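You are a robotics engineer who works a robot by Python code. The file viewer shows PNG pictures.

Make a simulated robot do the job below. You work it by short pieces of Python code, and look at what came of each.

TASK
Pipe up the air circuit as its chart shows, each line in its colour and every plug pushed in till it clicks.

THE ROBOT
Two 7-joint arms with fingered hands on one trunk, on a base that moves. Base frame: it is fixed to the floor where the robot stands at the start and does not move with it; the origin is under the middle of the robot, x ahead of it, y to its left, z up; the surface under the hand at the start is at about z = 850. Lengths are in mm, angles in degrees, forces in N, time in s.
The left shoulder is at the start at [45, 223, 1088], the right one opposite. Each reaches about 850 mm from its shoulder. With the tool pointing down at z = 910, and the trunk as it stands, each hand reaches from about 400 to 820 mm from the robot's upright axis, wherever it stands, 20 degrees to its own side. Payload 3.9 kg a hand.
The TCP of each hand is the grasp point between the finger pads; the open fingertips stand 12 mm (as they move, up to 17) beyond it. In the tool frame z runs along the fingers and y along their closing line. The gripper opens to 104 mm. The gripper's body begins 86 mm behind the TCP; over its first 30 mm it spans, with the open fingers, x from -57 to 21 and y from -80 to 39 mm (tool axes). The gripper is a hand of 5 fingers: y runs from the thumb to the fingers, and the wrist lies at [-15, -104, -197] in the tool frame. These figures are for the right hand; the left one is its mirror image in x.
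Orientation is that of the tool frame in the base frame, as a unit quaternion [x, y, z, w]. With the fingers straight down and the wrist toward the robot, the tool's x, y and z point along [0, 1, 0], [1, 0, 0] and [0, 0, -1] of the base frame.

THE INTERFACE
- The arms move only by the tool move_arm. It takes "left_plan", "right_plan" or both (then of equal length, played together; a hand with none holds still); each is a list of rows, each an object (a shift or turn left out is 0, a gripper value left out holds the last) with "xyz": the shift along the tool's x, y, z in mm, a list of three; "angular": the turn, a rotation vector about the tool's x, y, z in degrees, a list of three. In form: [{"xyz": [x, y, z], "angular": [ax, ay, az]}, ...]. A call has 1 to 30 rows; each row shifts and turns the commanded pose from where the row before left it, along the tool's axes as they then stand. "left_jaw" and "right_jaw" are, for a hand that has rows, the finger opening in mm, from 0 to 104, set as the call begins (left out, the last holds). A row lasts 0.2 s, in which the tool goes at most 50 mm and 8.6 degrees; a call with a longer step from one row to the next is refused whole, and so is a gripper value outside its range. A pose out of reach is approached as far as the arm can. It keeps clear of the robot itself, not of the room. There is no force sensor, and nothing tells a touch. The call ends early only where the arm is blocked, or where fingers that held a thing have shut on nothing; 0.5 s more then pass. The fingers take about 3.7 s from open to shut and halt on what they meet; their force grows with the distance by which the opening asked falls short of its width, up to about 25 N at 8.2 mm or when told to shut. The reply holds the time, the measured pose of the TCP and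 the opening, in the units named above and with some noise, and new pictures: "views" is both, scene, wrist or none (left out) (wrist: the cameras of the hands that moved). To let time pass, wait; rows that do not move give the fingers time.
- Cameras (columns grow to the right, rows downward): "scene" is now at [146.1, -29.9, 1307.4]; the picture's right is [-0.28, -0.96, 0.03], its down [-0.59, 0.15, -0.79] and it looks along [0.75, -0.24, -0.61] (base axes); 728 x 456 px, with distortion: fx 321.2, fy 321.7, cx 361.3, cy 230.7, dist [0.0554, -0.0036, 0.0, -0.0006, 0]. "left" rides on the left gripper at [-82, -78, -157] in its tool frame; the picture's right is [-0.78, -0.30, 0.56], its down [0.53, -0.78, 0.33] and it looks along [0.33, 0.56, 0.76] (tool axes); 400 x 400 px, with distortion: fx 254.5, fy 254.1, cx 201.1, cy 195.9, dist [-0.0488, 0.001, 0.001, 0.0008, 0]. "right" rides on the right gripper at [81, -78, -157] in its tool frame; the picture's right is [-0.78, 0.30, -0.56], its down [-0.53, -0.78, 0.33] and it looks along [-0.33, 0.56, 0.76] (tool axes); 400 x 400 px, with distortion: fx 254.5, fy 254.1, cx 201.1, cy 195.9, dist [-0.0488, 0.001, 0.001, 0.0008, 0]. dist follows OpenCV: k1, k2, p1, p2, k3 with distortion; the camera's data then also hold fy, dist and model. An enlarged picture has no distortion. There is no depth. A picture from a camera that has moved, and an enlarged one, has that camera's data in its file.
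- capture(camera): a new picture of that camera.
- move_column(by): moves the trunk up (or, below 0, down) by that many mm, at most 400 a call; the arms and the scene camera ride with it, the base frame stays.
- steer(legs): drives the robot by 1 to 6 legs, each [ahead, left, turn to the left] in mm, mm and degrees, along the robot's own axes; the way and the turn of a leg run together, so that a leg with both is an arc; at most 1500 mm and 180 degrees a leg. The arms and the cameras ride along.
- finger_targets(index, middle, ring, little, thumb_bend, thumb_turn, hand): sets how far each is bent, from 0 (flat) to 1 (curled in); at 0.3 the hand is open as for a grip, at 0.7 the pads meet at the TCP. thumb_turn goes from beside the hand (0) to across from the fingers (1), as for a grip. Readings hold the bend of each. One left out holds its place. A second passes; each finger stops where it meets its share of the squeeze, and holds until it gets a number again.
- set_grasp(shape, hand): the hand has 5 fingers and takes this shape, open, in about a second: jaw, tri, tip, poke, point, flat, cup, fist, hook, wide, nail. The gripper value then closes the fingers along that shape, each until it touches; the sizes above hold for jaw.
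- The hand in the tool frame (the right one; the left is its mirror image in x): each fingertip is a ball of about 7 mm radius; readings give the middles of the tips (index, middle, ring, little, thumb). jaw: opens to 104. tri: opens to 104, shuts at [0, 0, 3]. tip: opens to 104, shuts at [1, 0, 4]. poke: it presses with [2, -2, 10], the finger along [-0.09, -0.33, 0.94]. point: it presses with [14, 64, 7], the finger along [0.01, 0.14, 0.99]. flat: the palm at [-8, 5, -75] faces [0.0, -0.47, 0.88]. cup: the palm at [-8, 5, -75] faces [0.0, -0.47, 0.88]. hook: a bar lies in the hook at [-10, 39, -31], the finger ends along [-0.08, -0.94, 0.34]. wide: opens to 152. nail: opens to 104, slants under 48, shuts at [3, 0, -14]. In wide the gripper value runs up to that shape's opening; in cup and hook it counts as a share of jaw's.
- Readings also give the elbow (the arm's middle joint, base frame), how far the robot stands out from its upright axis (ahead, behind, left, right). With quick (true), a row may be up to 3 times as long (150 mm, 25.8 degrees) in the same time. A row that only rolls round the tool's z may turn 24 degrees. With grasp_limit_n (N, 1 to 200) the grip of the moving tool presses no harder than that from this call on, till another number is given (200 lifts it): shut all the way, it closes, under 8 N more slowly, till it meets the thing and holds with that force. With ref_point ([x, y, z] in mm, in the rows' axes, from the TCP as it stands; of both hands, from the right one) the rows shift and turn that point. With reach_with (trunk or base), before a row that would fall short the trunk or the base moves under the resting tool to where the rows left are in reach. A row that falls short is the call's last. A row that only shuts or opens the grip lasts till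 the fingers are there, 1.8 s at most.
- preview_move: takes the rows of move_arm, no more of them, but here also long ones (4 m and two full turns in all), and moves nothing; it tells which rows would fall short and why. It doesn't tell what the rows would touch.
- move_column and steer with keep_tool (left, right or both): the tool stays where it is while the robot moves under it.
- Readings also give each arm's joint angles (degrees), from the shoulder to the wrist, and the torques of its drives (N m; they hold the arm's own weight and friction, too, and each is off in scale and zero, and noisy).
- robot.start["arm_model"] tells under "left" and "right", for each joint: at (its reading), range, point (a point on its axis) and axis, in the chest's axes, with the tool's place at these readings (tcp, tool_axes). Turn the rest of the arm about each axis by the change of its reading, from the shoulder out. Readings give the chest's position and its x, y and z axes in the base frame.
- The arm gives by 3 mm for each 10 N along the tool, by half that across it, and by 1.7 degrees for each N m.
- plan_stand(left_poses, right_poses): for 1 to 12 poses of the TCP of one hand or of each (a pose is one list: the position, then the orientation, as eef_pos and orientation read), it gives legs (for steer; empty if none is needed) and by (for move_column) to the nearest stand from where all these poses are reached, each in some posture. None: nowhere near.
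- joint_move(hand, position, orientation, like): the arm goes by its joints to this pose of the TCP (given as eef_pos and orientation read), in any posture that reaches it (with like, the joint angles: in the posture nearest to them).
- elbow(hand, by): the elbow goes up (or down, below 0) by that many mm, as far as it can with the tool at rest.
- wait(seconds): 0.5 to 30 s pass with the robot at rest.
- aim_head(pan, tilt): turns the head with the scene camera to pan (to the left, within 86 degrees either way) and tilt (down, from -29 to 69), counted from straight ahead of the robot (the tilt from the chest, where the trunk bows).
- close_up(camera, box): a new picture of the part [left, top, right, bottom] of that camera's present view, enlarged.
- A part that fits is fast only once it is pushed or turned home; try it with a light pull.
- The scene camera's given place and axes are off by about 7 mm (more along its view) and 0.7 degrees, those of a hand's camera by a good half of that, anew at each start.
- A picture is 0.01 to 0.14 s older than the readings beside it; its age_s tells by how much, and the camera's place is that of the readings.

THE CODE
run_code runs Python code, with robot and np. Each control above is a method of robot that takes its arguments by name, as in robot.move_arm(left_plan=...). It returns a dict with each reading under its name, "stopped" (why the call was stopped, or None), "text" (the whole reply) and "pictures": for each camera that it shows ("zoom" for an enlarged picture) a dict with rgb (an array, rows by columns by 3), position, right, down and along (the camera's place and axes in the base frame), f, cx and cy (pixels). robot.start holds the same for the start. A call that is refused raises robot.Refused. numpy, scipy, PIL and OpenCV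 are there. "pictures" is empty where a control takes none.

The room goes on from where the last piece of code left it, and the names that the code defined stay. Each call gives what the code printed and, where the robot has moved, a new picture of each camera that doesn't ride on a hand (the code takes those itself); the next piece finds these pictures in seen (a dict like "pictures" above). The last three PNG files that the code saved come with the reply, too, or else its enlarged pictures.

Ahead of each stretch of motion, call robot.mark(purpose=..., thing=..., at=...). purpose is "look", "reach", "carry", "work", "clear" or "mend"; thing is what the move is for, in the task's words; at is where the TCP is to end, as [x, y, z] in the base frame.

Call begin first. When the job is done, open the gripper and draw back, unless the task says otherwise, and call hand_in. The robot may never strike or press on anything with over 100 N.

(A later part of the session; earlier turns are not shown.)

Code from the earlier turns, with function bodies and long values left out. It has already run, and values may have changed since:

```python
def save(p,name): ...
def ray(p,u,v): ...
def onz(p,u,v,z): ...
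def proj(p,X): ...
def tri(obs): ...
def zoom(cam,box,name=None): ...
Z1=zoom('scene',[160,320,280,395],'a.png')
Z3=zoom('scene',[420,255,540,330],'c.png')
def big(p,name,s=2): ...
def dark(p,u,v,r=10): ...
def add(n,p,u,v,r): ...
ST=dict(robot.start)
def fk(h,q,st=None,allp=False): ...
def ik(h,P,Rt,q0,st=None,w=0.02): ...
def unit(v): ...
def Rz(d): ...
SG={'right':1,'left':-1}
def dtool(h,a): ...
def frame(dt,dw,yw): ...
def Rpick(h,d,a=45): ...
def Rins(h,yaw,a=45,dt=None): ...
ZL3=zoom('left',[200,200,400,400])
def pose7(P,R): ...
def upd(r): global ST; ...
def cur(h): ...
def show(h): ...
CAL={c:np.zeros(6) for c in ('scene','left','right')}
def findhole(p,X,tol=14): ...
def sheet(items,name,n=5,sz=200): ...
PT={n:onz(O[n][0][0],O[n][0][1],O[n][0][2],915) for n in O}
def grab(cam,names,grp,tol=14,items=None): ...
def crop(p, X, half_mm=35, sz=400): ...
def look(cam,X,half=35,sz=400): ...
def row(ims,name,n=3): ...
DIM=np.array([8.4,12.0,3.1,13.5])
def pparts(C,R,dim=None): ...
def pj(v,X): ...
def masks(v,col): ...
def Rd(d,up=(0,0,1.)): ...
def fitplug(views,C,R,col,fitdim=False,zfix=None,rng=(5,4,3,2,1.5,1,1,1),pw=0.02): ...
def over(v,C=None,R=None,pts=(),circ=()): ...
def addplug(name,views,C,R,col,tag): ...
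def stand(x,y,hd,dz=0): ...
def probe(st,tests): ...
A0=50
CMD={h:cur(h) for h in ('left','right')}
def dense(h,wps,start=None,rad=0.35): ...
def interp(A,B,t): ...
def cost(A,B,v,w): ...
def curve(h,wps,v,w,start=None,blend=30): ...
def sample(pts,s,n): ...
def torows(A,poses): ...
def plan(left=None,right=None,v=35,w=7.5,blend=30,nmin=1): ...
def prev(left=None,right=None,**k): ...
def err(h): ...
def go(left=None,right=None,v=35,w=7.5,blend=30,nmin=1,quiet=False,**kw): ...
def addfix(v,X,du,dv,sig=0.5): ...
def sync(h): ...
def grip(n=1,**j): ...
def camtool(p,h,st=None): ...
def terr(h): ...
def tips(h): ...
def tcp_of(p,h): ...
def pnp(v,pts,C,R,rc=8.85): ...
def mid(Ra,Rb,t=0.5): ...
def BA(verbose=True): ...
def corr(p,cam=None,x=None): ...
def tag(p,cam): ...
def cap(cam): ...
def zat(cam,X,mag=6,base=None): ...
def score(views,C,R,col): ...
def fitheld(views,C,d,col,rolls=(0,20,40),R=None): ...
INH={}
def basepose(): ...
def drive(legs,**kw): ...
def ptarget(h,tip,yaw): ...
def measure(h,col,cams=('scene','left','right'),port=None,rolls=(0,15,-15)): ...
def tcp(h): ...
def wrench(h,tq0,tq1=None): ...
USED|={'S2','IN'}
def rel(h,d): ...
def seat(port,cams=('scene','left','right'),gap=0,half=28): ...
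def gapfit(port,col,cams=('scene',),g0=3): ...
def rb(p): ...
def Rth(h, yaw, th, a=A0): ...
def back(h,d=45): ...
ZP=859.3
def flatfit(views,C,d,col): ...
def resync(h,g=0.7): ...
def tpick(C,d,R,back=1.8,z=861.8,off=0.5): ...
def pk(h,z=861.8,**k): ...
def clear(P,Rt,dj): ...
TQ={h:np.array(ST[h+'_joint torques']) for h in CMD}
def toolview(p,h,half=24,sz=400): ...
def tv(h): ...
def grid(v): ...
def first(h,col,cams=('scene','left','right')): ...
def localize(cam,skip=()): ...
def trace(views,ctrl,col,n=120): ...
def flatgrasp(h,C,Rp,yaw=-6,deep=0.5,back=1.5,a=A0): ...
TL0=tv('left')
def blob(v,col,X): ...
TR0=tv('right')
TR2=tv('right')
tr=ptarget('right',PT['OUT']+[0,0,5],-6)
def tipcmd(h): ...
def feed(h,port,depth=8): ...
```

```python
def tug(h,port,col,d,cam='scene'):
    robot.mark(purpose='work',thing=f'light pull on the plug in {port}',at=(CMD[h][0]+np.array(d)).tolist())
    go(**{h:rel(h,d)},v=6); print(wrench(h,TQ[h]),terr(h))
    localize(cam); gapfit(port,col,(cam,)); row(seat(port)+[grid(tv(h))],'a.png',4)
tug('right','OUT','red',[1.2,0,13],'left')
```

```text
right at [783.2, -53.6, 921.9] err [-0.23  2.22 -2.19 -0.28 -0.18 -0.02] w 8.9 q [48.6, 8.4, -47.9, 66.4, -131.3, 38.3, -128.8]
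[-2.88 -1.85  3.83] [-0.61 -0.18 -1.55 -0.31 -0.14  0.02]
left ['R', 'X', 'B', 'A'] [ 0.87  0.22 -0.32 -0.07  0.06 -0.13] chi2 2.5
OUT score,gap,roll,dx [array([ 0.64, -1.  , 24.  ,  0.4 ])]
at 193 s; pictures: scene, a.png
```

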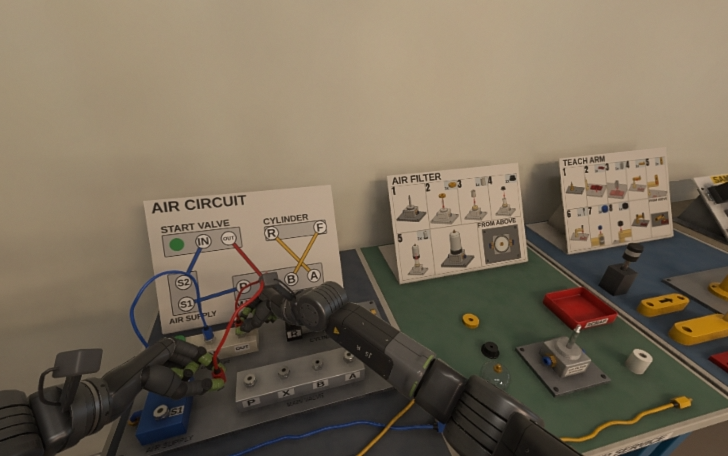

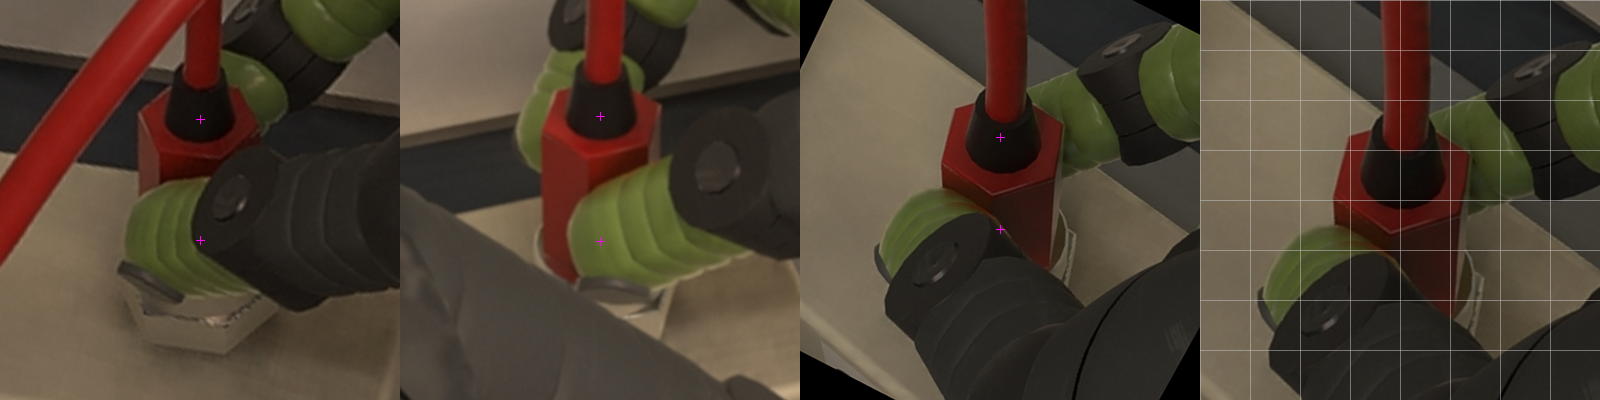

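```python
measure('left','red',cams=('scene','left'))
tl=ptarget('left',PT['X']+[0,0,6],-6)
wr=[(CMD['right'][0]+[-3,-45,22],CMD['right'][1]),([740,-200,970],Rins('right',-6,A0)),([672,-275,985],Rins('right',-6,A0))]; wl=[(tl[0]+[0,5,28],tl[1]),tl]
r=prev(left=wl,right=wr); assert 'every row' in r['text']
robot.mark(purpose='clear',thing='red plug in OUT',at=[672,-275,985]); grip(right=32)
robot.mark(purpose='carry',thing='red plug, to X',at=tl[0].tolist())
go(left=wl,right=wr,v=25,blend=20); show('right')
for c in CAL: localize(c)
row(measure('left','red',port='X')+[grid(tv('left'))],'a.png',4)
```

```text
held C [611.85 -26.73 998.19] d [-0.059, 0.022, -0.998] tilt 3.6 tip [610.37 -26.17 973.29] scores [283, 266, 262]
left in hand [ 0.25 -0.33  2.62] [ 0.77 -0.06  0.63] 
9 every row is in reach
left fingertips at the last pose, as now bent (base frame): [[666.0, -123.0, 940.0], [658.0, -68.0, 971.0], [658.0, -52.0, 963.0], [658.0, -40.0, 956.0], [643.0, -120.0, 939.0]]
right fingertips at the last pose, as now bent (base frame): [[683.0, -272.0, 984.0], [665.0, -325.0, 1017.0], [661.0, -340.0, 1008.0], [658.0, -351.0, 1002.0], [660.0, -272.0, 984.0]]
right w 35.7 tips [[-0.8, 24.5, 2.9], [-0.1, -24.2, 2.9]] err [-0.13 -0.18  1.11 -0.03 -0.3   0.02]
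left at [655.5, -117.6, 941.1] err [-0.95  1.32  0.43  0.2   0.12  0.03] w 8.7 q [53.9, 41.6, -75.5, 105.7, 29.4, -29.8, 97.7]
right at [672.3, -274.5, 985.0] err [ 0.3   0.5   0.    0.17 -0.35  0.03] w 35.6 q [35.4, 45.2, -34.0, 99.6, -107.1, 46.5, -136.2]
right pos [672.3, -274.5, 985.0] w 35.6 q [35.4, 45.2, -34.0, 99.6, -107.1, 46.5, -136.2] 
  tips [[-0.8, 24.5, 2.9], [-7.1, -3.1, -47.8], [-25.0, -7.2, -55.3], [-36.1, -8.5, -61.8], [-0.1, -24.2, 2.9]] bend [0.57, 0.93, 0.95, 0.96, 0.57, 1.0] 
  tq [18.42, 3.89, 6.17, 3.59, 0.35, -0.83, -0.04] elbow [275.1, -534.2, 1040.1]
scene ['B', 'A'] [0.02 0.08 0.27 0.   0.01 0.01] chi2 0.3
left ['R', 'B', 'A'] [ 0.6   0.19  0.36 -0.06  0.02 -0.04] chi2 1.1
right ['P', 'R', 'X', 'B', 'A'] [-0.24  1.25  0.14 -0.03  0.05  0.1 ] chi2 4.2
held C [ 654.91 -119.86  938.47] d [0.031, 0.016, -0.999] tilt 2.0 tip [ 655.67 -119.45  913.54] scores [316, 308, 308]
left in hand [ 0.94 -1.57  2.18] [ 0.79 -0.03  0.61] ('tip-port', array([-0.37,  1.31,  5.67]))
at 198 s; pictures: scene, a.png
```

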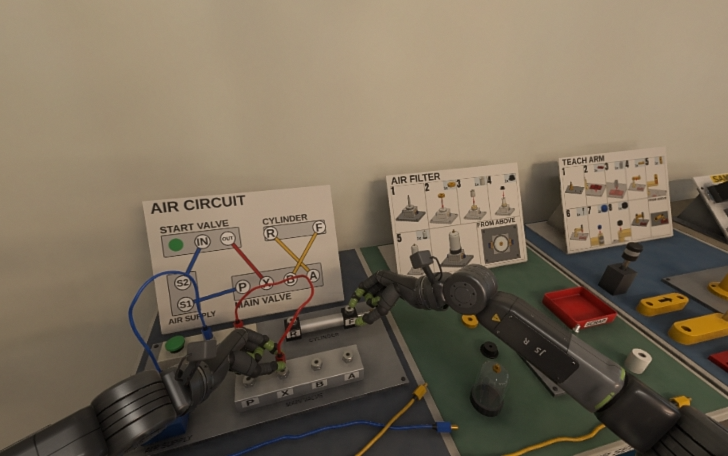

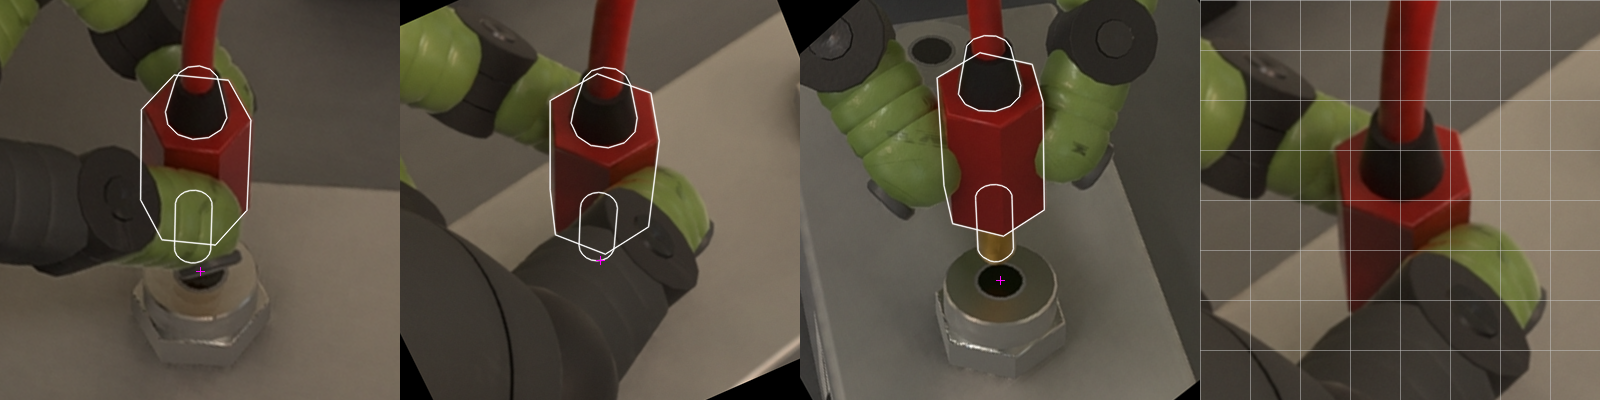

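```python
def depth(h,port,col,cams):
    sv=INH[h]; p,R=tcp(h); C=p+R@sv[0]; vs=[look(c,PT[port]+[0,0,10],30) for c in cams]
    C,R_=fitheld(vs,C,None,col,rolls=(0,),R=R@sv[1]); t=C+R_[:,2]*(DIM[1]+DIM[3])-PT[port]; print('tip-port',t,'centre-port',C-PT[port]); return t,C-PT[port]
feed('left','X')
localize('right'); t,c=depth('left','X','red',('scene','left','right'))
if t[2]<-3.5 and np.linalg.norm(c[:2])<2.5:
    go(left=rel('left',[-1.2,-0.5,-15.5]),v=3); print(wrench('left',TQ['left']),terr('left'))
    localize('right'); gapfit('X','red',('right',))
row(seat('X')+[grid(tv('left'))],'a.png',4)
```

```text
left at [656.5, -118.8, 929.9] err [-0.31  1.42  2.9   0.17  0.23 -0.12] w 8.7 q [52.5, 40.8, -75.2, 104.1, 28.2, -28.4, 97.4]
force [ 1.46 -2.44 -6.17] [-0.71  0.25  2.29  0.11 -0.01 -0.09]
right ['P', 'R', 'B', 'A'] [-0.98  1.48  0.25 -0.    0.06  0.04] chi2 4.9
held C [ 655.34 -121.72  928.3 ] d [0.035, 0.061, -0.997] tilt 4.1 tip [ 656.23 -120.19  903.42] scores [375]
tip-port [ 0.19  0.57 -4.45] centre-port [-0.69 -0.96 20.44]
left at [657.3, -118.4, 919.7] err [ 1.69  2.32  8.2  -0.37 -0.4   0.  ] w 9.6 q [50.7, 40.3, -74.6, 102.9, 26.6, -27.0, 97.3]
[ -0.87  -3.1  -14.56] [ 1.13  2.08  7.96 -0.15 -0.31 -0.06]
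right ['P', 'R', 'B', 'A'] [-0.31  0.82  0.05 -0.13 -0.03  0.07] chi2 6.5
X score,gap,roll,dx [array([ 0.58, -1.  , 28.  , -0.4 ])]
at 201 s; pictures: scene, a.png
```

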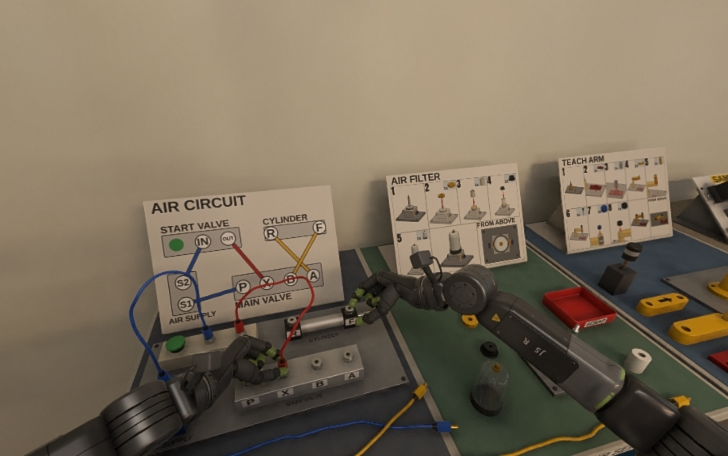

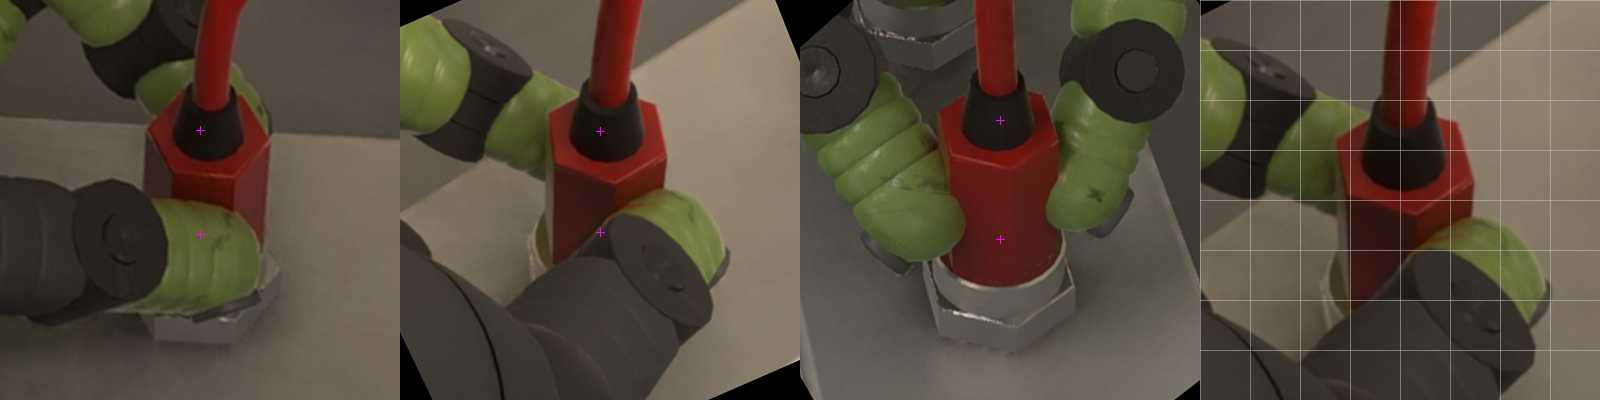

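```python
tug('left','X','red',[1.2,0.8,13],'right')
row([cap('left'),cap('right')],'b.png')
vyL=[crop(Z1,[474,58,ZP]),crop(ZL3,[474,58,ZP])]; CyL,RyL=flatfit(vyL,[474,58,ZP],[.03,1,0],'yellow')
g=onz(corr(cap('scene')),420,392,ZP); vyR=[look('scene',g),crop(Z3,g)]; CyR,RyR=flatfit(vyR,g,[.38,-1,0],'yellow')
row([over(v,CyL,RyL) for v in vyL]+[over(v,CyR,RyR) for v in vyR],'c.png',4)
```

```text
left at [656.0, -119.9, 921.7] err [-0.81  0.02 -2.8   0.15  0.    0.17] w 9.5 q [51.1, 40.5, -74.6, 103.7, 27.3, -28.3, 97.1]
[-1.47 -0.32  3.25] [ 0.11  1.15 -2.59  0.29  0.01  0.19]
right ['P', 'R', 'B', 'A'] [ 0.03  0.23  0.99  0.03  0.14 -0.02] chi2 3.2
X score,gap,roll,dx [array([ 0.52, -1.  , 24.  , -0.8 ])]
flat [472.12  58.37 859.3 ] [-0.003, 1.0, 0.0]
flat [ 549.95 -357.26  859.3 ] [0.436, -0.9, -0.0]
at 202 s; pictures: scene, a.png, b.png, c.png
```

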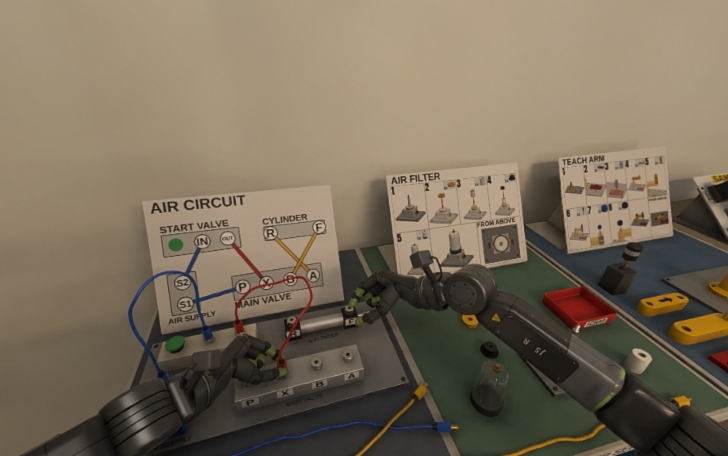

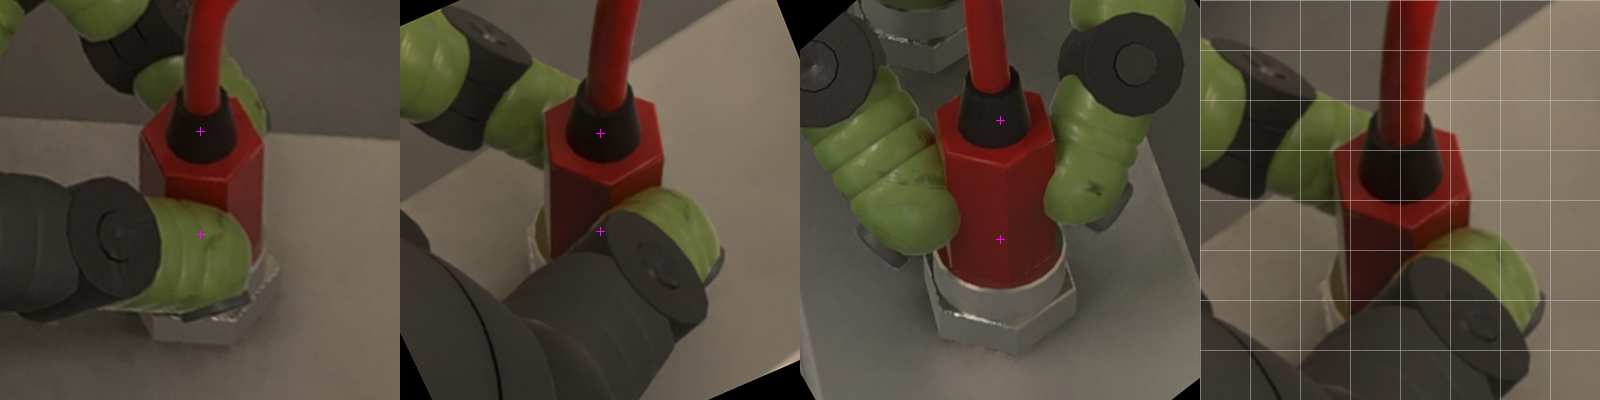

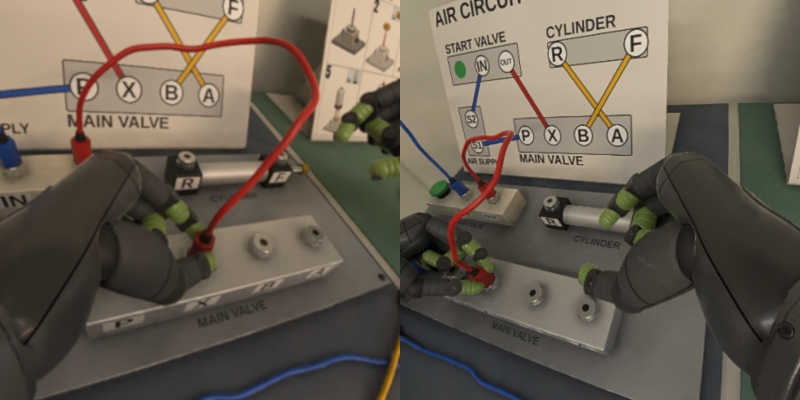

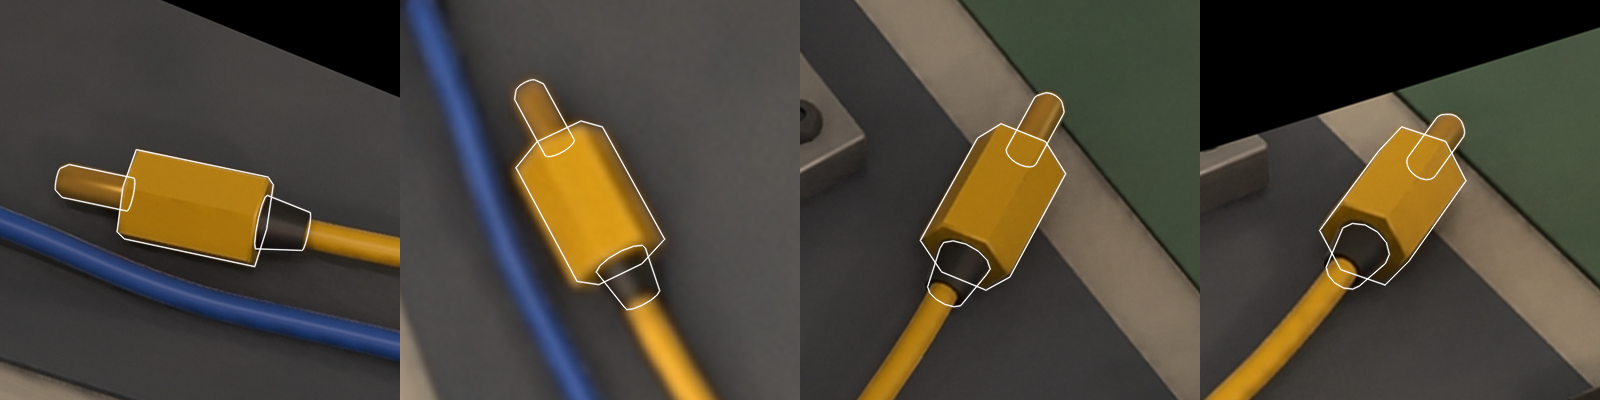

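```python
ts=[('left','y1L',CyL,Rpick('left',RyL[:,2],A0)),('right','y1R',CyR,Rpick('right',RyR[:,2],A0)),('left','A',PT['A']+[0,0,15],Rins('left',38,A0)),('right','R',PT['R']+[0,0,15],Rins('right',-3,A0))]
for s in [(50,-130,0),(60,-150,-6),(130,-170,0),(165,-210,-6)]:
    print(s); probe(stand(*s),ts)
for c in CAL: localize(c)
vs=[look(c,[700,-130,1010],130,700) for c in ('scene','left')]
sc=corr(cap('scene')); lc=corr(cap('left'))
ctrl=[PT['X']+[0,0,32]]+[tri([(sc,*a),(lc,*b)])[0] for a,b in [((295,322),(265,168)),((312,290),(314,95)),((298,277),(270,41)),((268,280),(170,46)),((243,292),(100,68))]]+[PT['OUT']+[0,0,32]]
HR=trace(vs,ctrl,'red'); print(HR[::12]); row([over(v,pts=HR[::6]) for v in vs],'a.png')
```

```text
(50, -130, 0)
   left y1L [  57.   30.  -90.  111.   11. -112.   61.] 0.0 [ 312.  238. 1057.]
   right y1R [  91.   34. -131.  109. -162.   71. -110.] 0.1 [ 347. -525. 1213.]
   left A [ 45.  -1. -60.  78. -11. -66. 122.] 0.0 [302.  70. 993.]
   right R [  64.    6.  -45.   28.  -94.   36. -170.] 0.5 [ 366. -374. 1087.]
(60, -150, -6)
   left y1L [  61.   39.  -97.  118.   16. -113.   71.] 0.0 [ 348.  238. 1085.]
   right y1R [  85.   28. -122.  106. -162.   73. -117.] 0.1 [ 332. -544. 1183.]
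   left A [ 40.   8. -56.  89. -12. -71. 122.] 0.0 [320.  77. 976.]
   right R [  67.   -3.  -52.   22.  -90.   33. -170.] 8.1 [ 360. -372. 1102.]
(130, -170, 0)
   left y1L [  75.   33. -120.  127.   25. -113.   89.] 0.0 [ 418.  218. 1135.]
   right y1R [  91.   28. -135.  122. -162.   86.  -99.] 0.1 [ 445. -532. 1210.]
   left A [ 35.   8. -60. 101. -15. -76. 120.] 0.0 [338.  80. 955.]
   right R [  51.   17.  -50.   66. -122.   36. -131.] 0.0 [ 401. -472. 1029.]
(165, -210, -6)
   left y1L [   3.   43.  -48.  137.  -25. -113.   37.] 0.0 [250. 218. 970.]
   right y1R [  83.   19. -126.  121. -162.   94. -105.] 0.0 [ 459. -557. 1170.]
   left A [ 27.  19. -56. 116. -17. -81. 121.] 0.0 [361.  86. 942.]
   right R [  51.    8.  -54.   67. -131.   37. -124.] 0.0 [ 413. -490. 1022.]
scene ['R', 'B', 'A'] [ 0.12 -0.02  0.21 -0.   -0.01 -0.02] chi2 0.4
left ['R', 'B', 'A'] [ 0.06  0.3   0.44 -0.08  0.05 -0.01] chi2 0.9
right ['P', 'R', 'B', 'A'] [ 0.03  0.22  0.99  0.03  0.14 -0.02] chi2 3.2
[[ 655.91 -120.76  939.83]
 [ 653.85 -133.54  984.86]
 [ 663.35 -160.48 1012.94]
 [ 683.89 -185.8  1029.57]
 [ 714.18 -194.98 1039.55]
 [ 744.57 -186.66 1040.14]
 [ 763.96 -166.3  1028.88]
 [ 773.58 -135.61 1019.54]
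 [ 777.42  -99.46 1013.76]
 [ 779.5   -68.02  991.94]]
at 202 s; pictures: a.png
```

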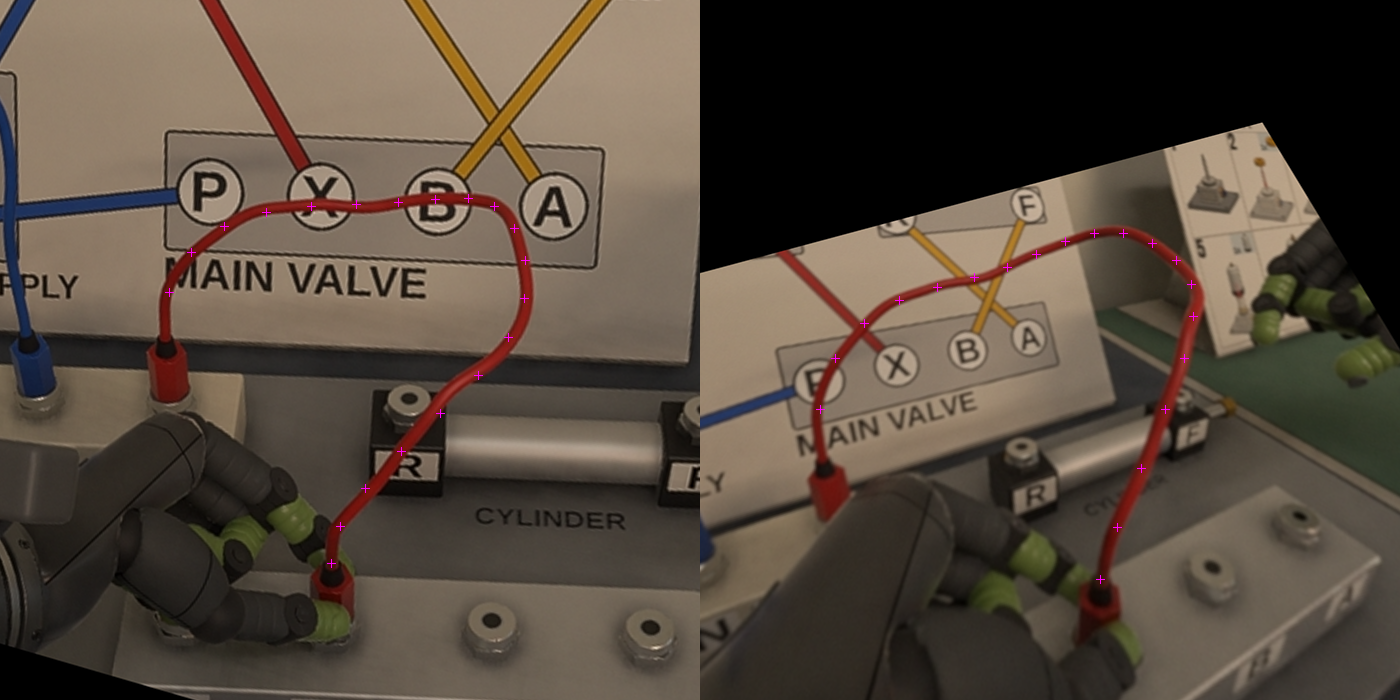

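```python
wl=[back('left',40),(rb([435,170,1010]),Rth('left',-3,40))]; wr=[(rb([480,-165,1025]),Rth('right',10,40))]
r=prev(left=wl,right=wr); assert 'every row' in r['text']
robot.mark(purpose='clear',thing='red plug in X',at=wl[1][0].tolist()); grip(left=32)
go(left=wl,right=wr,blend=20)
robot.mark(purpose='reach',thing='the two plugs of the first yellow line',at=(CyL+[0,0,4]).tolist())
def leg(x,y,hd=None):
    bp,bR=basepose(); d=bR.T@(np.array([x,y,0])-bp); return [float(d[0]),float(d[1]),0.]
drive([leg(60,-150)]); show('left');show('right')
for c in CAL: localize(c)
for h in CMD: resync(h,0.95)
vl=[look('left',CyL)]; vr=[look('right',CyR),look('scene',CyR)]
CyL,RyL=flatfit(vl,CyL,RyL[:,2],'yellow'); CyR,RyR=flatfit(vr[:1],CyR,RyR[:,2],'yellow')
row([over(v,CyL,RyL) for v in vl]+[over(v,CyR,RyR) for v in vr]+[look('scene',PT[n]+[0,0,8],28) for n in ('X','OUT')],'a.png')
```

```text
9 every row is in reach
left fingertips at the last pose, as now bent (base frame): [[623.0, 51.0, 1006.0], [611.0, 61.0, 1069.0], [610.0, 78.0, 1076.0], [610.0, 90.0, 1081.0], [600.0, 54.0, 1008.0]]
right fingertips at the last pose, as now bent (base frame): [[645.0, -281.0, 1022.0], [619.0, -294.0, 1073.0], [619.0, -311.0, 1080.0], [620.0, -322.0, 1087.0], [598.0, -290.0, 1022.0]]
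left w 32.6 tips [[0.4, 22.8, 3.5], [-0.2, -23.9, 3.0]] err [-0.41  0.32 -1.2   0.08  0.01 -0.02]
left at [613.7, 53.8, 1009.6] err [ 0.08  1.07 -0.4   0.08 -0.08  0.  ] w 32.6 q [83.6, 52.1, -85.4, 127.1, 49.6, -84.3, 79.3]
right at [621.7, -284.9, 1026.5] err [-0.47  0.27  1.5   0.1  -0.24  0.07] w 35.6 q [60.1, 44.9, -51.6, 115.7, -128.6, 84.6, -139.4]
base [57.2, -154.0, -6.3]
left [ 1.9   6.31 -0.32 -0.02 -0.14  0.11]
right [ 3.14  3.99  1.21  0.1  -0.14  0.27]
left pos [509.7, -25.5, 1009.8] w 32.6 q [83.6, 52.2, -85.3, 127.1, 49.6, -84.3, 79.2] 
  tips [[0.4, 22.8, 3.5], [8.9, -4.0, -48.3], [24.0, -6.8, -55.7], [36.7, -8.3, -61.3], [-0.2, -23.9, 3.0]] bend [0.57, 0.93, 0.95, 0.96, 0.57, 1.0] 
  tq [14.42, -0.77, 5.78, 0.26, -0.87, 0.25, -0.1] elbow [339.5, 290.3, 1200.8]
right pos [517.7, -366.4, 1026.2] w 35.6 q [60.1, 45.0, -51.6, 115.7, -128.5, 84.7, -139.5] 
  tips [[-0.3, 24.4, 2.6], [-7.1, -3.1, -47.8], [-25.0, -7.2, -55.3], [-36.1, -8.5, -61.8], [-0.1, -24.2, 2.9]] bend [0.57, 0.93, 0.95, 0.96, 0.57, 1.0] 
  tq [19.29, 1.88, 6.19, 1.36, -0.61, -0.53, -0.01] elbow [240.8, -619.9, 1111.2]
scene ['P', 'R', 'F', 'B', 'A'] [ 0.77  0.18 -0.43  0.02 -0.   -0.01] chi2 1.6
left ['P', 'B', 'A'] [-0.22  0.29 -0.74  0.02 -0.04  0.1 ] chi2 1.5
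right ['P', 'R', 'F', 'B', 'A'] [-0.39  1.53 -0.76  0.03  0.07  0.06] chi2 5.3
left resync [ 1.38  6.52  0.14  0.04 -0.14  0.06]
right resync [ 1.5   3.57  1.13  0.09 -0.15  0.19]
flat [472.06  58.48 859.3 ] [0.006, 1.0, -0.0]
flat [ 550.32 -357.42  859.3 ] [0.434, -0.901, -0.0]
at 208 s; pictures: scene, a.png
```

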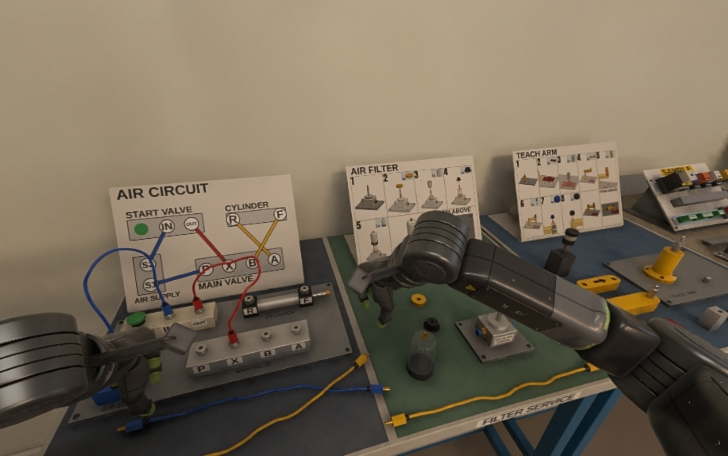

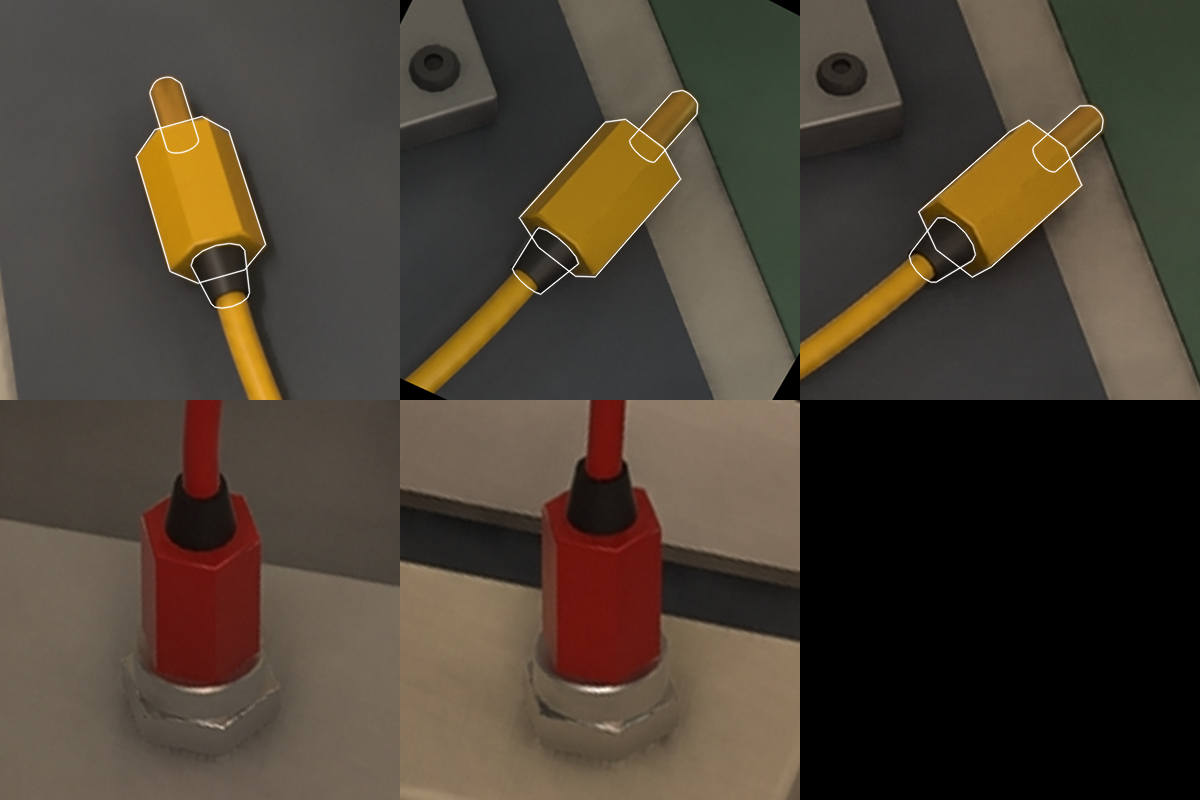

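```python
PK={'left':[CyL,RyL],'right':[CyR,RyR]}
def pk(h,z=862.0,roll=2,**k):
    C,R_=PK[h]; d=unit([R_[0,2],R_[1,2],0]); y=np.cross([0,0,1.],d)*SG[h]; R=frame(dtool(h,A0),d,y-[0,0,np.tan(np.radians(roll))]); return (tpick(C,d,R,z=z,back=1.2,**k),R)
print('plate corner',onz(vr[0],96,95,858))
wl=[pk('left',890)]; wr=[pk('right',890)]
r=prev(left=wl+[pk('left')],right=wr+[pk('right')]); assert 'every row' in r['text']
go(left=wl,right=wr,left_jaw=28,right_jaw=28,v=28)
ims=[]
for h in CMD:
    resync(h,0.6); v=look(h,PK[h][0]+[0,0,12],40); ims.append(over(v,*PK[h],circ=[(t,7) for t in tips(h)])); flatfit([v],PK[h][0],PK[h][1][:,2],'yellow'); show(h)
row(ims,'a.png')
```

```text
plate corner [ 576.92 -349.27  858.  ]
8 every row is in reach
left fingertips at the last pose, as now bent (base frame): [[496.0, 57.0, 858.0], [470.0, 30.0, 904.0], [468.0, 38.0, 921.0], [467.0, 43.0, 933.0], [449.0, 56.0, 860.0]]
right fingertips at the last pose, as now bent (base frame): [[572.0, -344.0, 858.0], [537.0, -332.0, 903.0], [539.0, -341.0, 920.0], [540.0, -344.0, 932.0], [529.0, -365.0, 860.0]]
left at [474.2, 54.4, 889.1] err [ 1.57 -0.63 -0.9  -0.06 -0.3   0.16] w 27.1 q [76.3, 38.1, -108.7, 120.4, 29.8, -110.0, 78.6]
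right at [552.2, -353.2, 889.5] err [ 2.84  0.85 -0.5  -0.02 -0.07  0.31] w 26.8 q [70.1, 33.0, -96.5, 106.8, -163.8, 80.0, -139.4]
left resync [ 1.09 -0.41 -0.81  0.   -0.14  0.07]
flat [472.7   57.97 859.3 ] [0.015, 1.0, -0.0]
left pos [474.2, 54.4, 889.1] w 27.1 q [76.3, 38.1, -108.7, 120.4, 29.8, -110.0, 78.6] 
  tips [[-0.2, 21.1, 4.1], [8.5, -4.1, -46.9], [25.3, -6.7, -55.1], [36.2, -7.5, -61.0], [-0.4, -20.8, 3.1]] bend [0.59, 0.93, 0.95, 0.96, 0.59, 1.0] 
  tq [15.78, -0.48, 4.39, 1.79, -0.85, -0.65, 0.02] elbow [374.9, 227.6, 1150.2]
right resync [ 1.61  0.2  -0.42 -0.01 -0.01  0.23]
flat [ 551.73 -358.62  859.3 ] [0.439, -0.899, -0.0]
right pos [552.2, -353.2, 889.5] w 26.8 q [70.1, 33.0, -96.5, 106.8, -163.8, 80.0, -139.4] 
  tips [[0.5, 20.5, 3.7], [-8.4, -4.5, -47.0], [-25.7, -7.1, -55.9], [-36.1, -8.5, -61.8], [0.1, -21.9, 2.5]] bend [0.59, 0.93, 0.95, 0.96, 0.61, 1.0] 
  tq [20.66, 0.85, 6.31, 2.02, -1.19, 0.04, 0.06] elbow [294.1, -563.7, 1119.6]
at 211 s; pictures: scene, a.png
```

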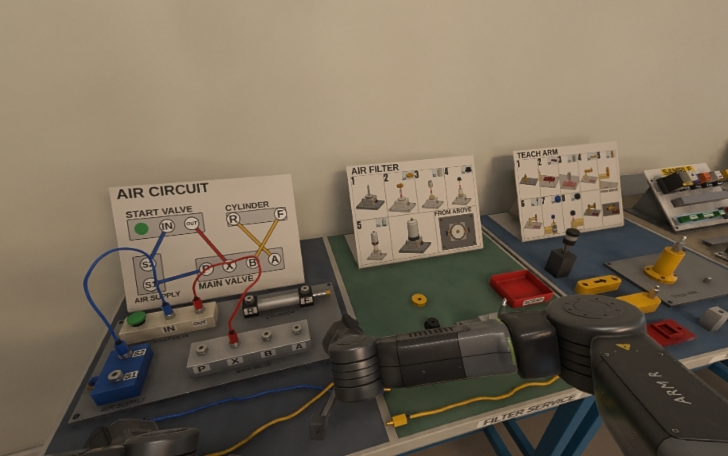

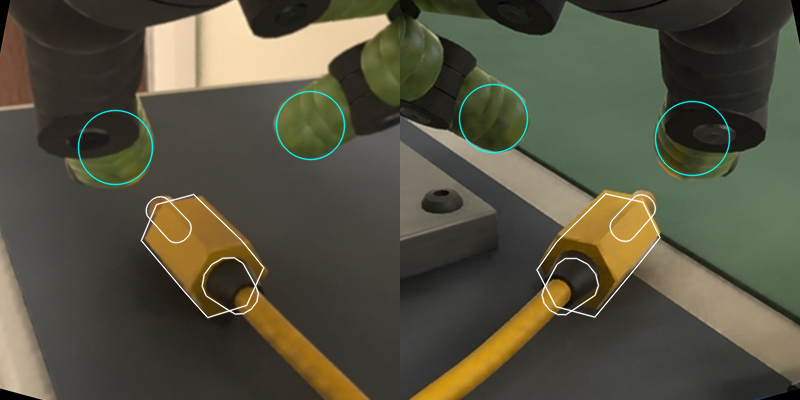

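```python
TQ={h:np.array(ST[h+'_joint torques']) for h in CMD}
go(left=[pk('left')],right=[pk('right',off=-1.3)],v=10)
for h in CMD: print(h,wrench(h,TQ[h]),terr(h),tips(h))
im0=[grid(tv(h)) for h in CMD]
grip(left=0,right=0)
im1=[grid(tv(h)) for h in CMD]
upd(robot.wait(seconds=2.5))
im2=[grid(tv(h)) for h in CMD]
for h in CMD: print(h,wrench(h,TQ[h]),terr(h)); show(h)
row([im0[0],im1[0],im2[0],im0[1],im1[1],im2[1]],'a.png')
```

```text
left at [473.1, 54.5, 862.6] err [ 0.47 -0.53  0.6   0.02 -0.38  0.13] w 27.2 q [73.5, 37.1, -110.6, 117.4, 26.9, -107.9, 80.0]
right at [548.0, -355.5, 863.8] err [ 0.26 -0.67  1.8  -0.03 -0.37  0.24] w 26.9 q [74.3, 31.1, -106.8, 104.5, -164.2, 76.5, -131.0]
left [-0.92 -0.84 -5.03] [ 2.1   0.45  0.81  0.05 -0.44  0.04] [[495.75  57.86 858.97]
 [453.88  57.27 860.74]]
right [ 0.77 -0.64 -5.46] [ 0.32  0.09  2.53 -0.02 -0.34  0.26] [[ 567.27 -347.62  860.77]
 [ 528.99 -365.73  863.21]]
left w 10.5 tips [[-0.8, 12.5, 3.7], [0.3, -12.7, 1.7]] err [ 0.57 -1.43  1.8   0.02 -0.53  0.08]
right w 9.1 tips [[-0.3, 14.1, 3.4], [-0.6, -10.0, 2.7]] err [-0.54  1.13  2.1  -0.03 -0.37  0.24]
left [-2.13 -1.12 -5.91] [-0.34 -0.89  2.38  0.01 -0.51  0.04]
left pos [473.0, 53.8, 863.8] w 10.6 q [73.6, 37.2, -110.5, 117.4, 27.0, -107.9, 79.9] 
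  tips [[-0.5, 12.5, 4.1], [8.5, -1.7, -59.6], [25.1, -4.4, -66.4], [37.5, -5.5, -69.1], [0.3, -12.7, 1.7]] bend [0.65, 1.0, 1.0, 1.0, 0.65, 1.0] 
  tq [12.19, 0.15, 3.45, 2.53, -0.03, 0.31, 0.08] elbow [373.5, 220.9, 1138.1]
right [-1.19 -0.79 -5.63] [ 0.3   1.53  4.19 -0.01 -0.38  0.23]
right pos [547.2, -353.7, 864.1] w 9.0 q [74.3, 31.1, -106.7, 104.6, -164.2, 76.5, -131.0] 
  tips [[-0.3, 14.1, 3.4], [-7.4, -1.9, -59.1], [-24.6, -4.8, -65.3], [-36.2, -5.3, -71.5], [-0.6, -10.0, 2.7]] bend [0.64, 1.0, 1.0, 1.0, 0.67, 1.0] 
  tq [17.43, 0.65, 4.66, 1.37, 0.02, 0.02, 0.12] elbow [308.2, -556.6, 1139.3]
at 216 s; pictures: scene, a.png
```

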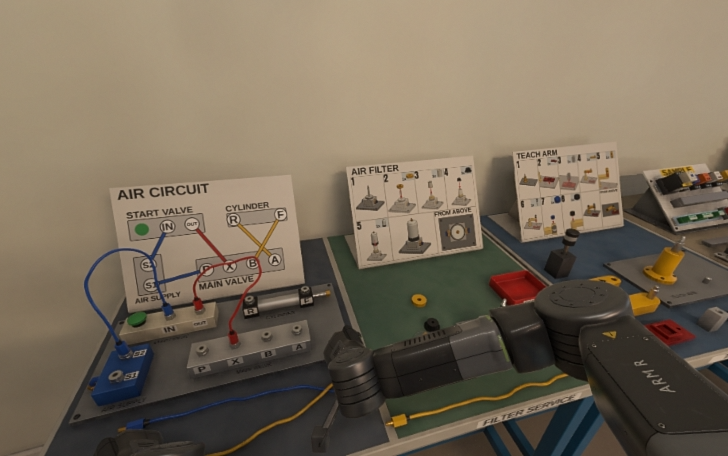

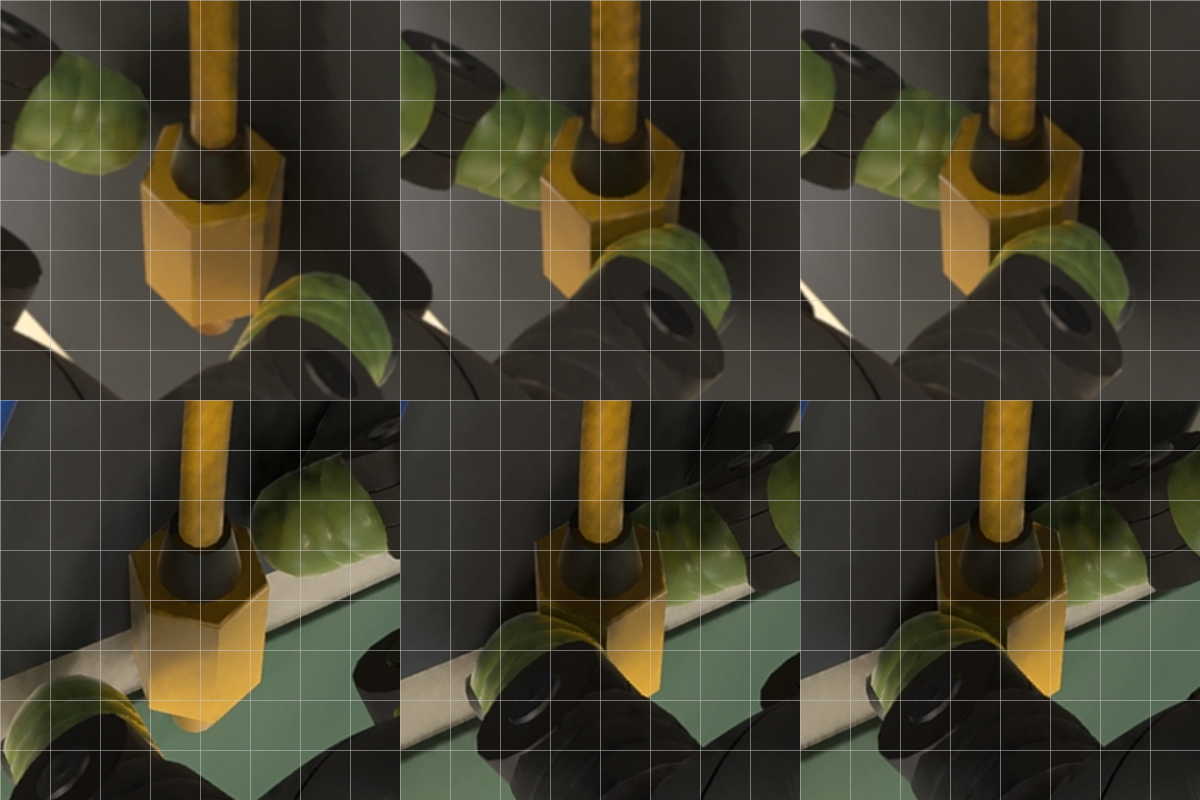

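```python
robot.mark(purpose='carry',thing='first yellow line, to A and R',at=(PT['A']+[0,0,35]).tolist())
try:
    go(left=rel('left',[0,-0.5,10]),right=rel('right',[0,0.5,10]),v=2.5)
finally:
    im3=[grid(tv(h)) for h in CMD]; row([im2[0],im3[0],grid(TL0),im2[1],im3[1],grid(TR0)],'a.png')
    for h in CMD: show(h)
```

```text
left at [473.1, 53.2, 873.9] err [ 0.47 -1.33  1.9  -0.06 -0.25  0.01] w 6.5 q [74.4, 37.5, -109.6, 118.7, 28.0, -108.8, 79.4]
right at [547.6, -354.6, 871.1] err [-0.14 -0.27 -0.9  -0.06  0.08  0.25] w 9.0 q [75.2, 31.4, -106.3, 105.5, -163.0, 77.1, -131.7]
left pos [473.1, 53.2, 873.9] w 6.5 q [74.4, 37.5, -109.6, 118.7, 28.0, -108.8, 79.4] 
  tips [[-1.7, 4.7, 1.1], [7.1, -2.7, -55.9], [25.2, -4.9, -63.1], [36.0, -6.2, -69.5], [0.9, -5.9, 1.8]] bend [0.71, 0.99, 1.0, 1.0, 0.68, 1.0] 
  tq [14.39, -0.15, 3.64, 1.64, -0.66, -0.44, 0.07] elbow [373.9, 224.5, 1144.2]
right pos [547.6, -354.6, 871.1] w 9.0 q [75.2, 31.4, -106.3, 105.5, -163.0, 77.1, -131.7] 
  tips [[0.7, 13.8, 4.8], [-7.4, -1.9, -59.1], [-24.9, -3.8, -66.1], [-36.2, -5.3, -71.5], [1.2, -11.1, 2.8]] bend [0.64, 1.0, 1.0, 1.0, 0.67, 1.0] 
  tq [21.35, 0.93, 6.24, 1.76, -1.32, 0.24, 0.11] elbow [309.1, -560.8, 1142.7]
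at 218 s; pictures: scene, a.png
```

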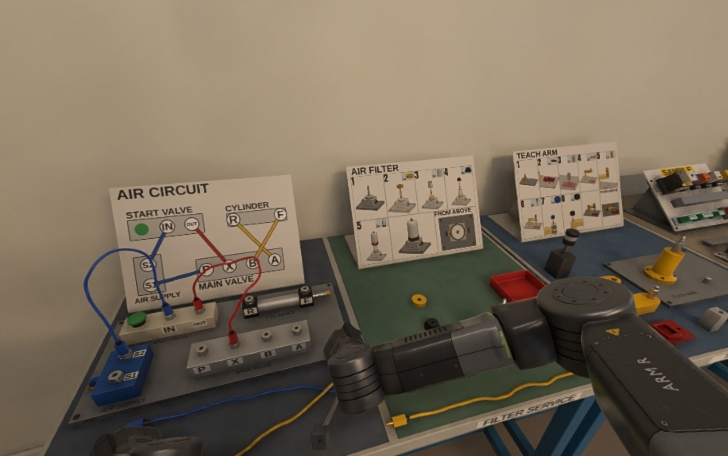

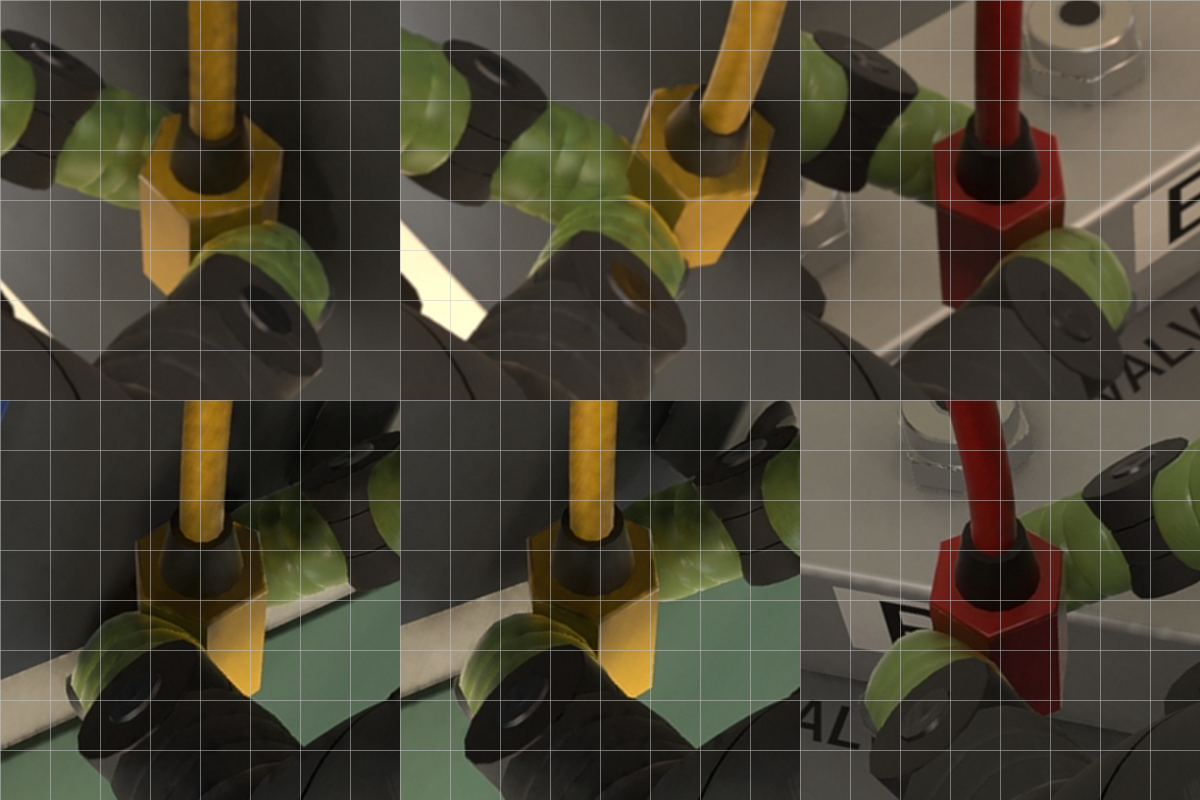

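```python
robot.mark(purpose='mend',thing='left plug of the first yellow line',at=(CyL+[0,0,4]).tolist())
try: go(left=rel('left',[0,0,22]),left_jaw=40,v=12)
except RuntimeError: CMD['left']=tcp('left')
upd(robot.set_grasp(shape='nail',hand='left')); show('left')
resync('left'); vl=[look('left',CyL,40)]; g=onz(vl[0],*blob(vl[0],'yellow',CyL),ZP); CyL,RyL=flatfit(vl,g,RyL[:,2],'yellow')
grip(2,left=28); show('left')
p,R=tcp('left'); row([over(vl[0],CyL,RyL),over(look('left',p,40),circ=[(t,7) for t in tips('left')]),grid(tv('right'))],'a.png')
```

```text
left at [471.3, 54.9, 893.4] err [-1.33  0.37 -0.6  -0.06 -0.25  0.01] w 34.4 q [76.1, 38.5, -107.9, 121.1, 29.8, -110.7, 78.1]
left pos [471.3, 55.4, 893.2] w 95.7 q [76.1, 38.6, -107.9, 121.1, 29.8, -110.6, 78.0] 
  tips [[-0.3, 57.5, 2.2], [9.0, -4.3, -47.9], [24.7, -6.7, -56.2], [35.5, -8.9, -62.6], [0.3, -58.5, 1.5]] bend [0.31, 0.93, 0.95, 0.96, 0.31, 1.0] 
  tq [14.92, -0.13, 5.15, 2.29, -0.82, -0.56, 0.03] elbow [373.6, 227.1, 1154.4]
left resync [ 0.34  0.44 -0.44  0.01 -0.12 -0.03]
flat [470.19  54.97 859.3 ] [0.136, 0.991, -0.0]
left w 28.8 tips [[-2.5, 21.7, -13.7], [-1.8, -21.9, -14.8]] err [-1.67  0.43 -0.46  0.04 -0.08 -0.03]
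left pos [471.3, 55.4, 893.1] w 28.8 q [76.1, 38.6, -107.9, 121.1, 29.7, -110.6, 78.0] 
  tips [[-2.5, 21.7, -13.7], [9.0, -4.3, -47.9], [25.7, -6.1, -55.1], [36.8, -7.5, -61.7], [-1.8, -21.9, -14.8]] bend [0.71, 0.93, 0.95, 0.96, 0.5, 1.0] 
  tq [15.04, 0.18, 4.08, 1.89, -0.78, -0.55, -0.08] elbow [373.6, 227.1, 1154.4]
at 222 s; pictures: scene, a.png
```

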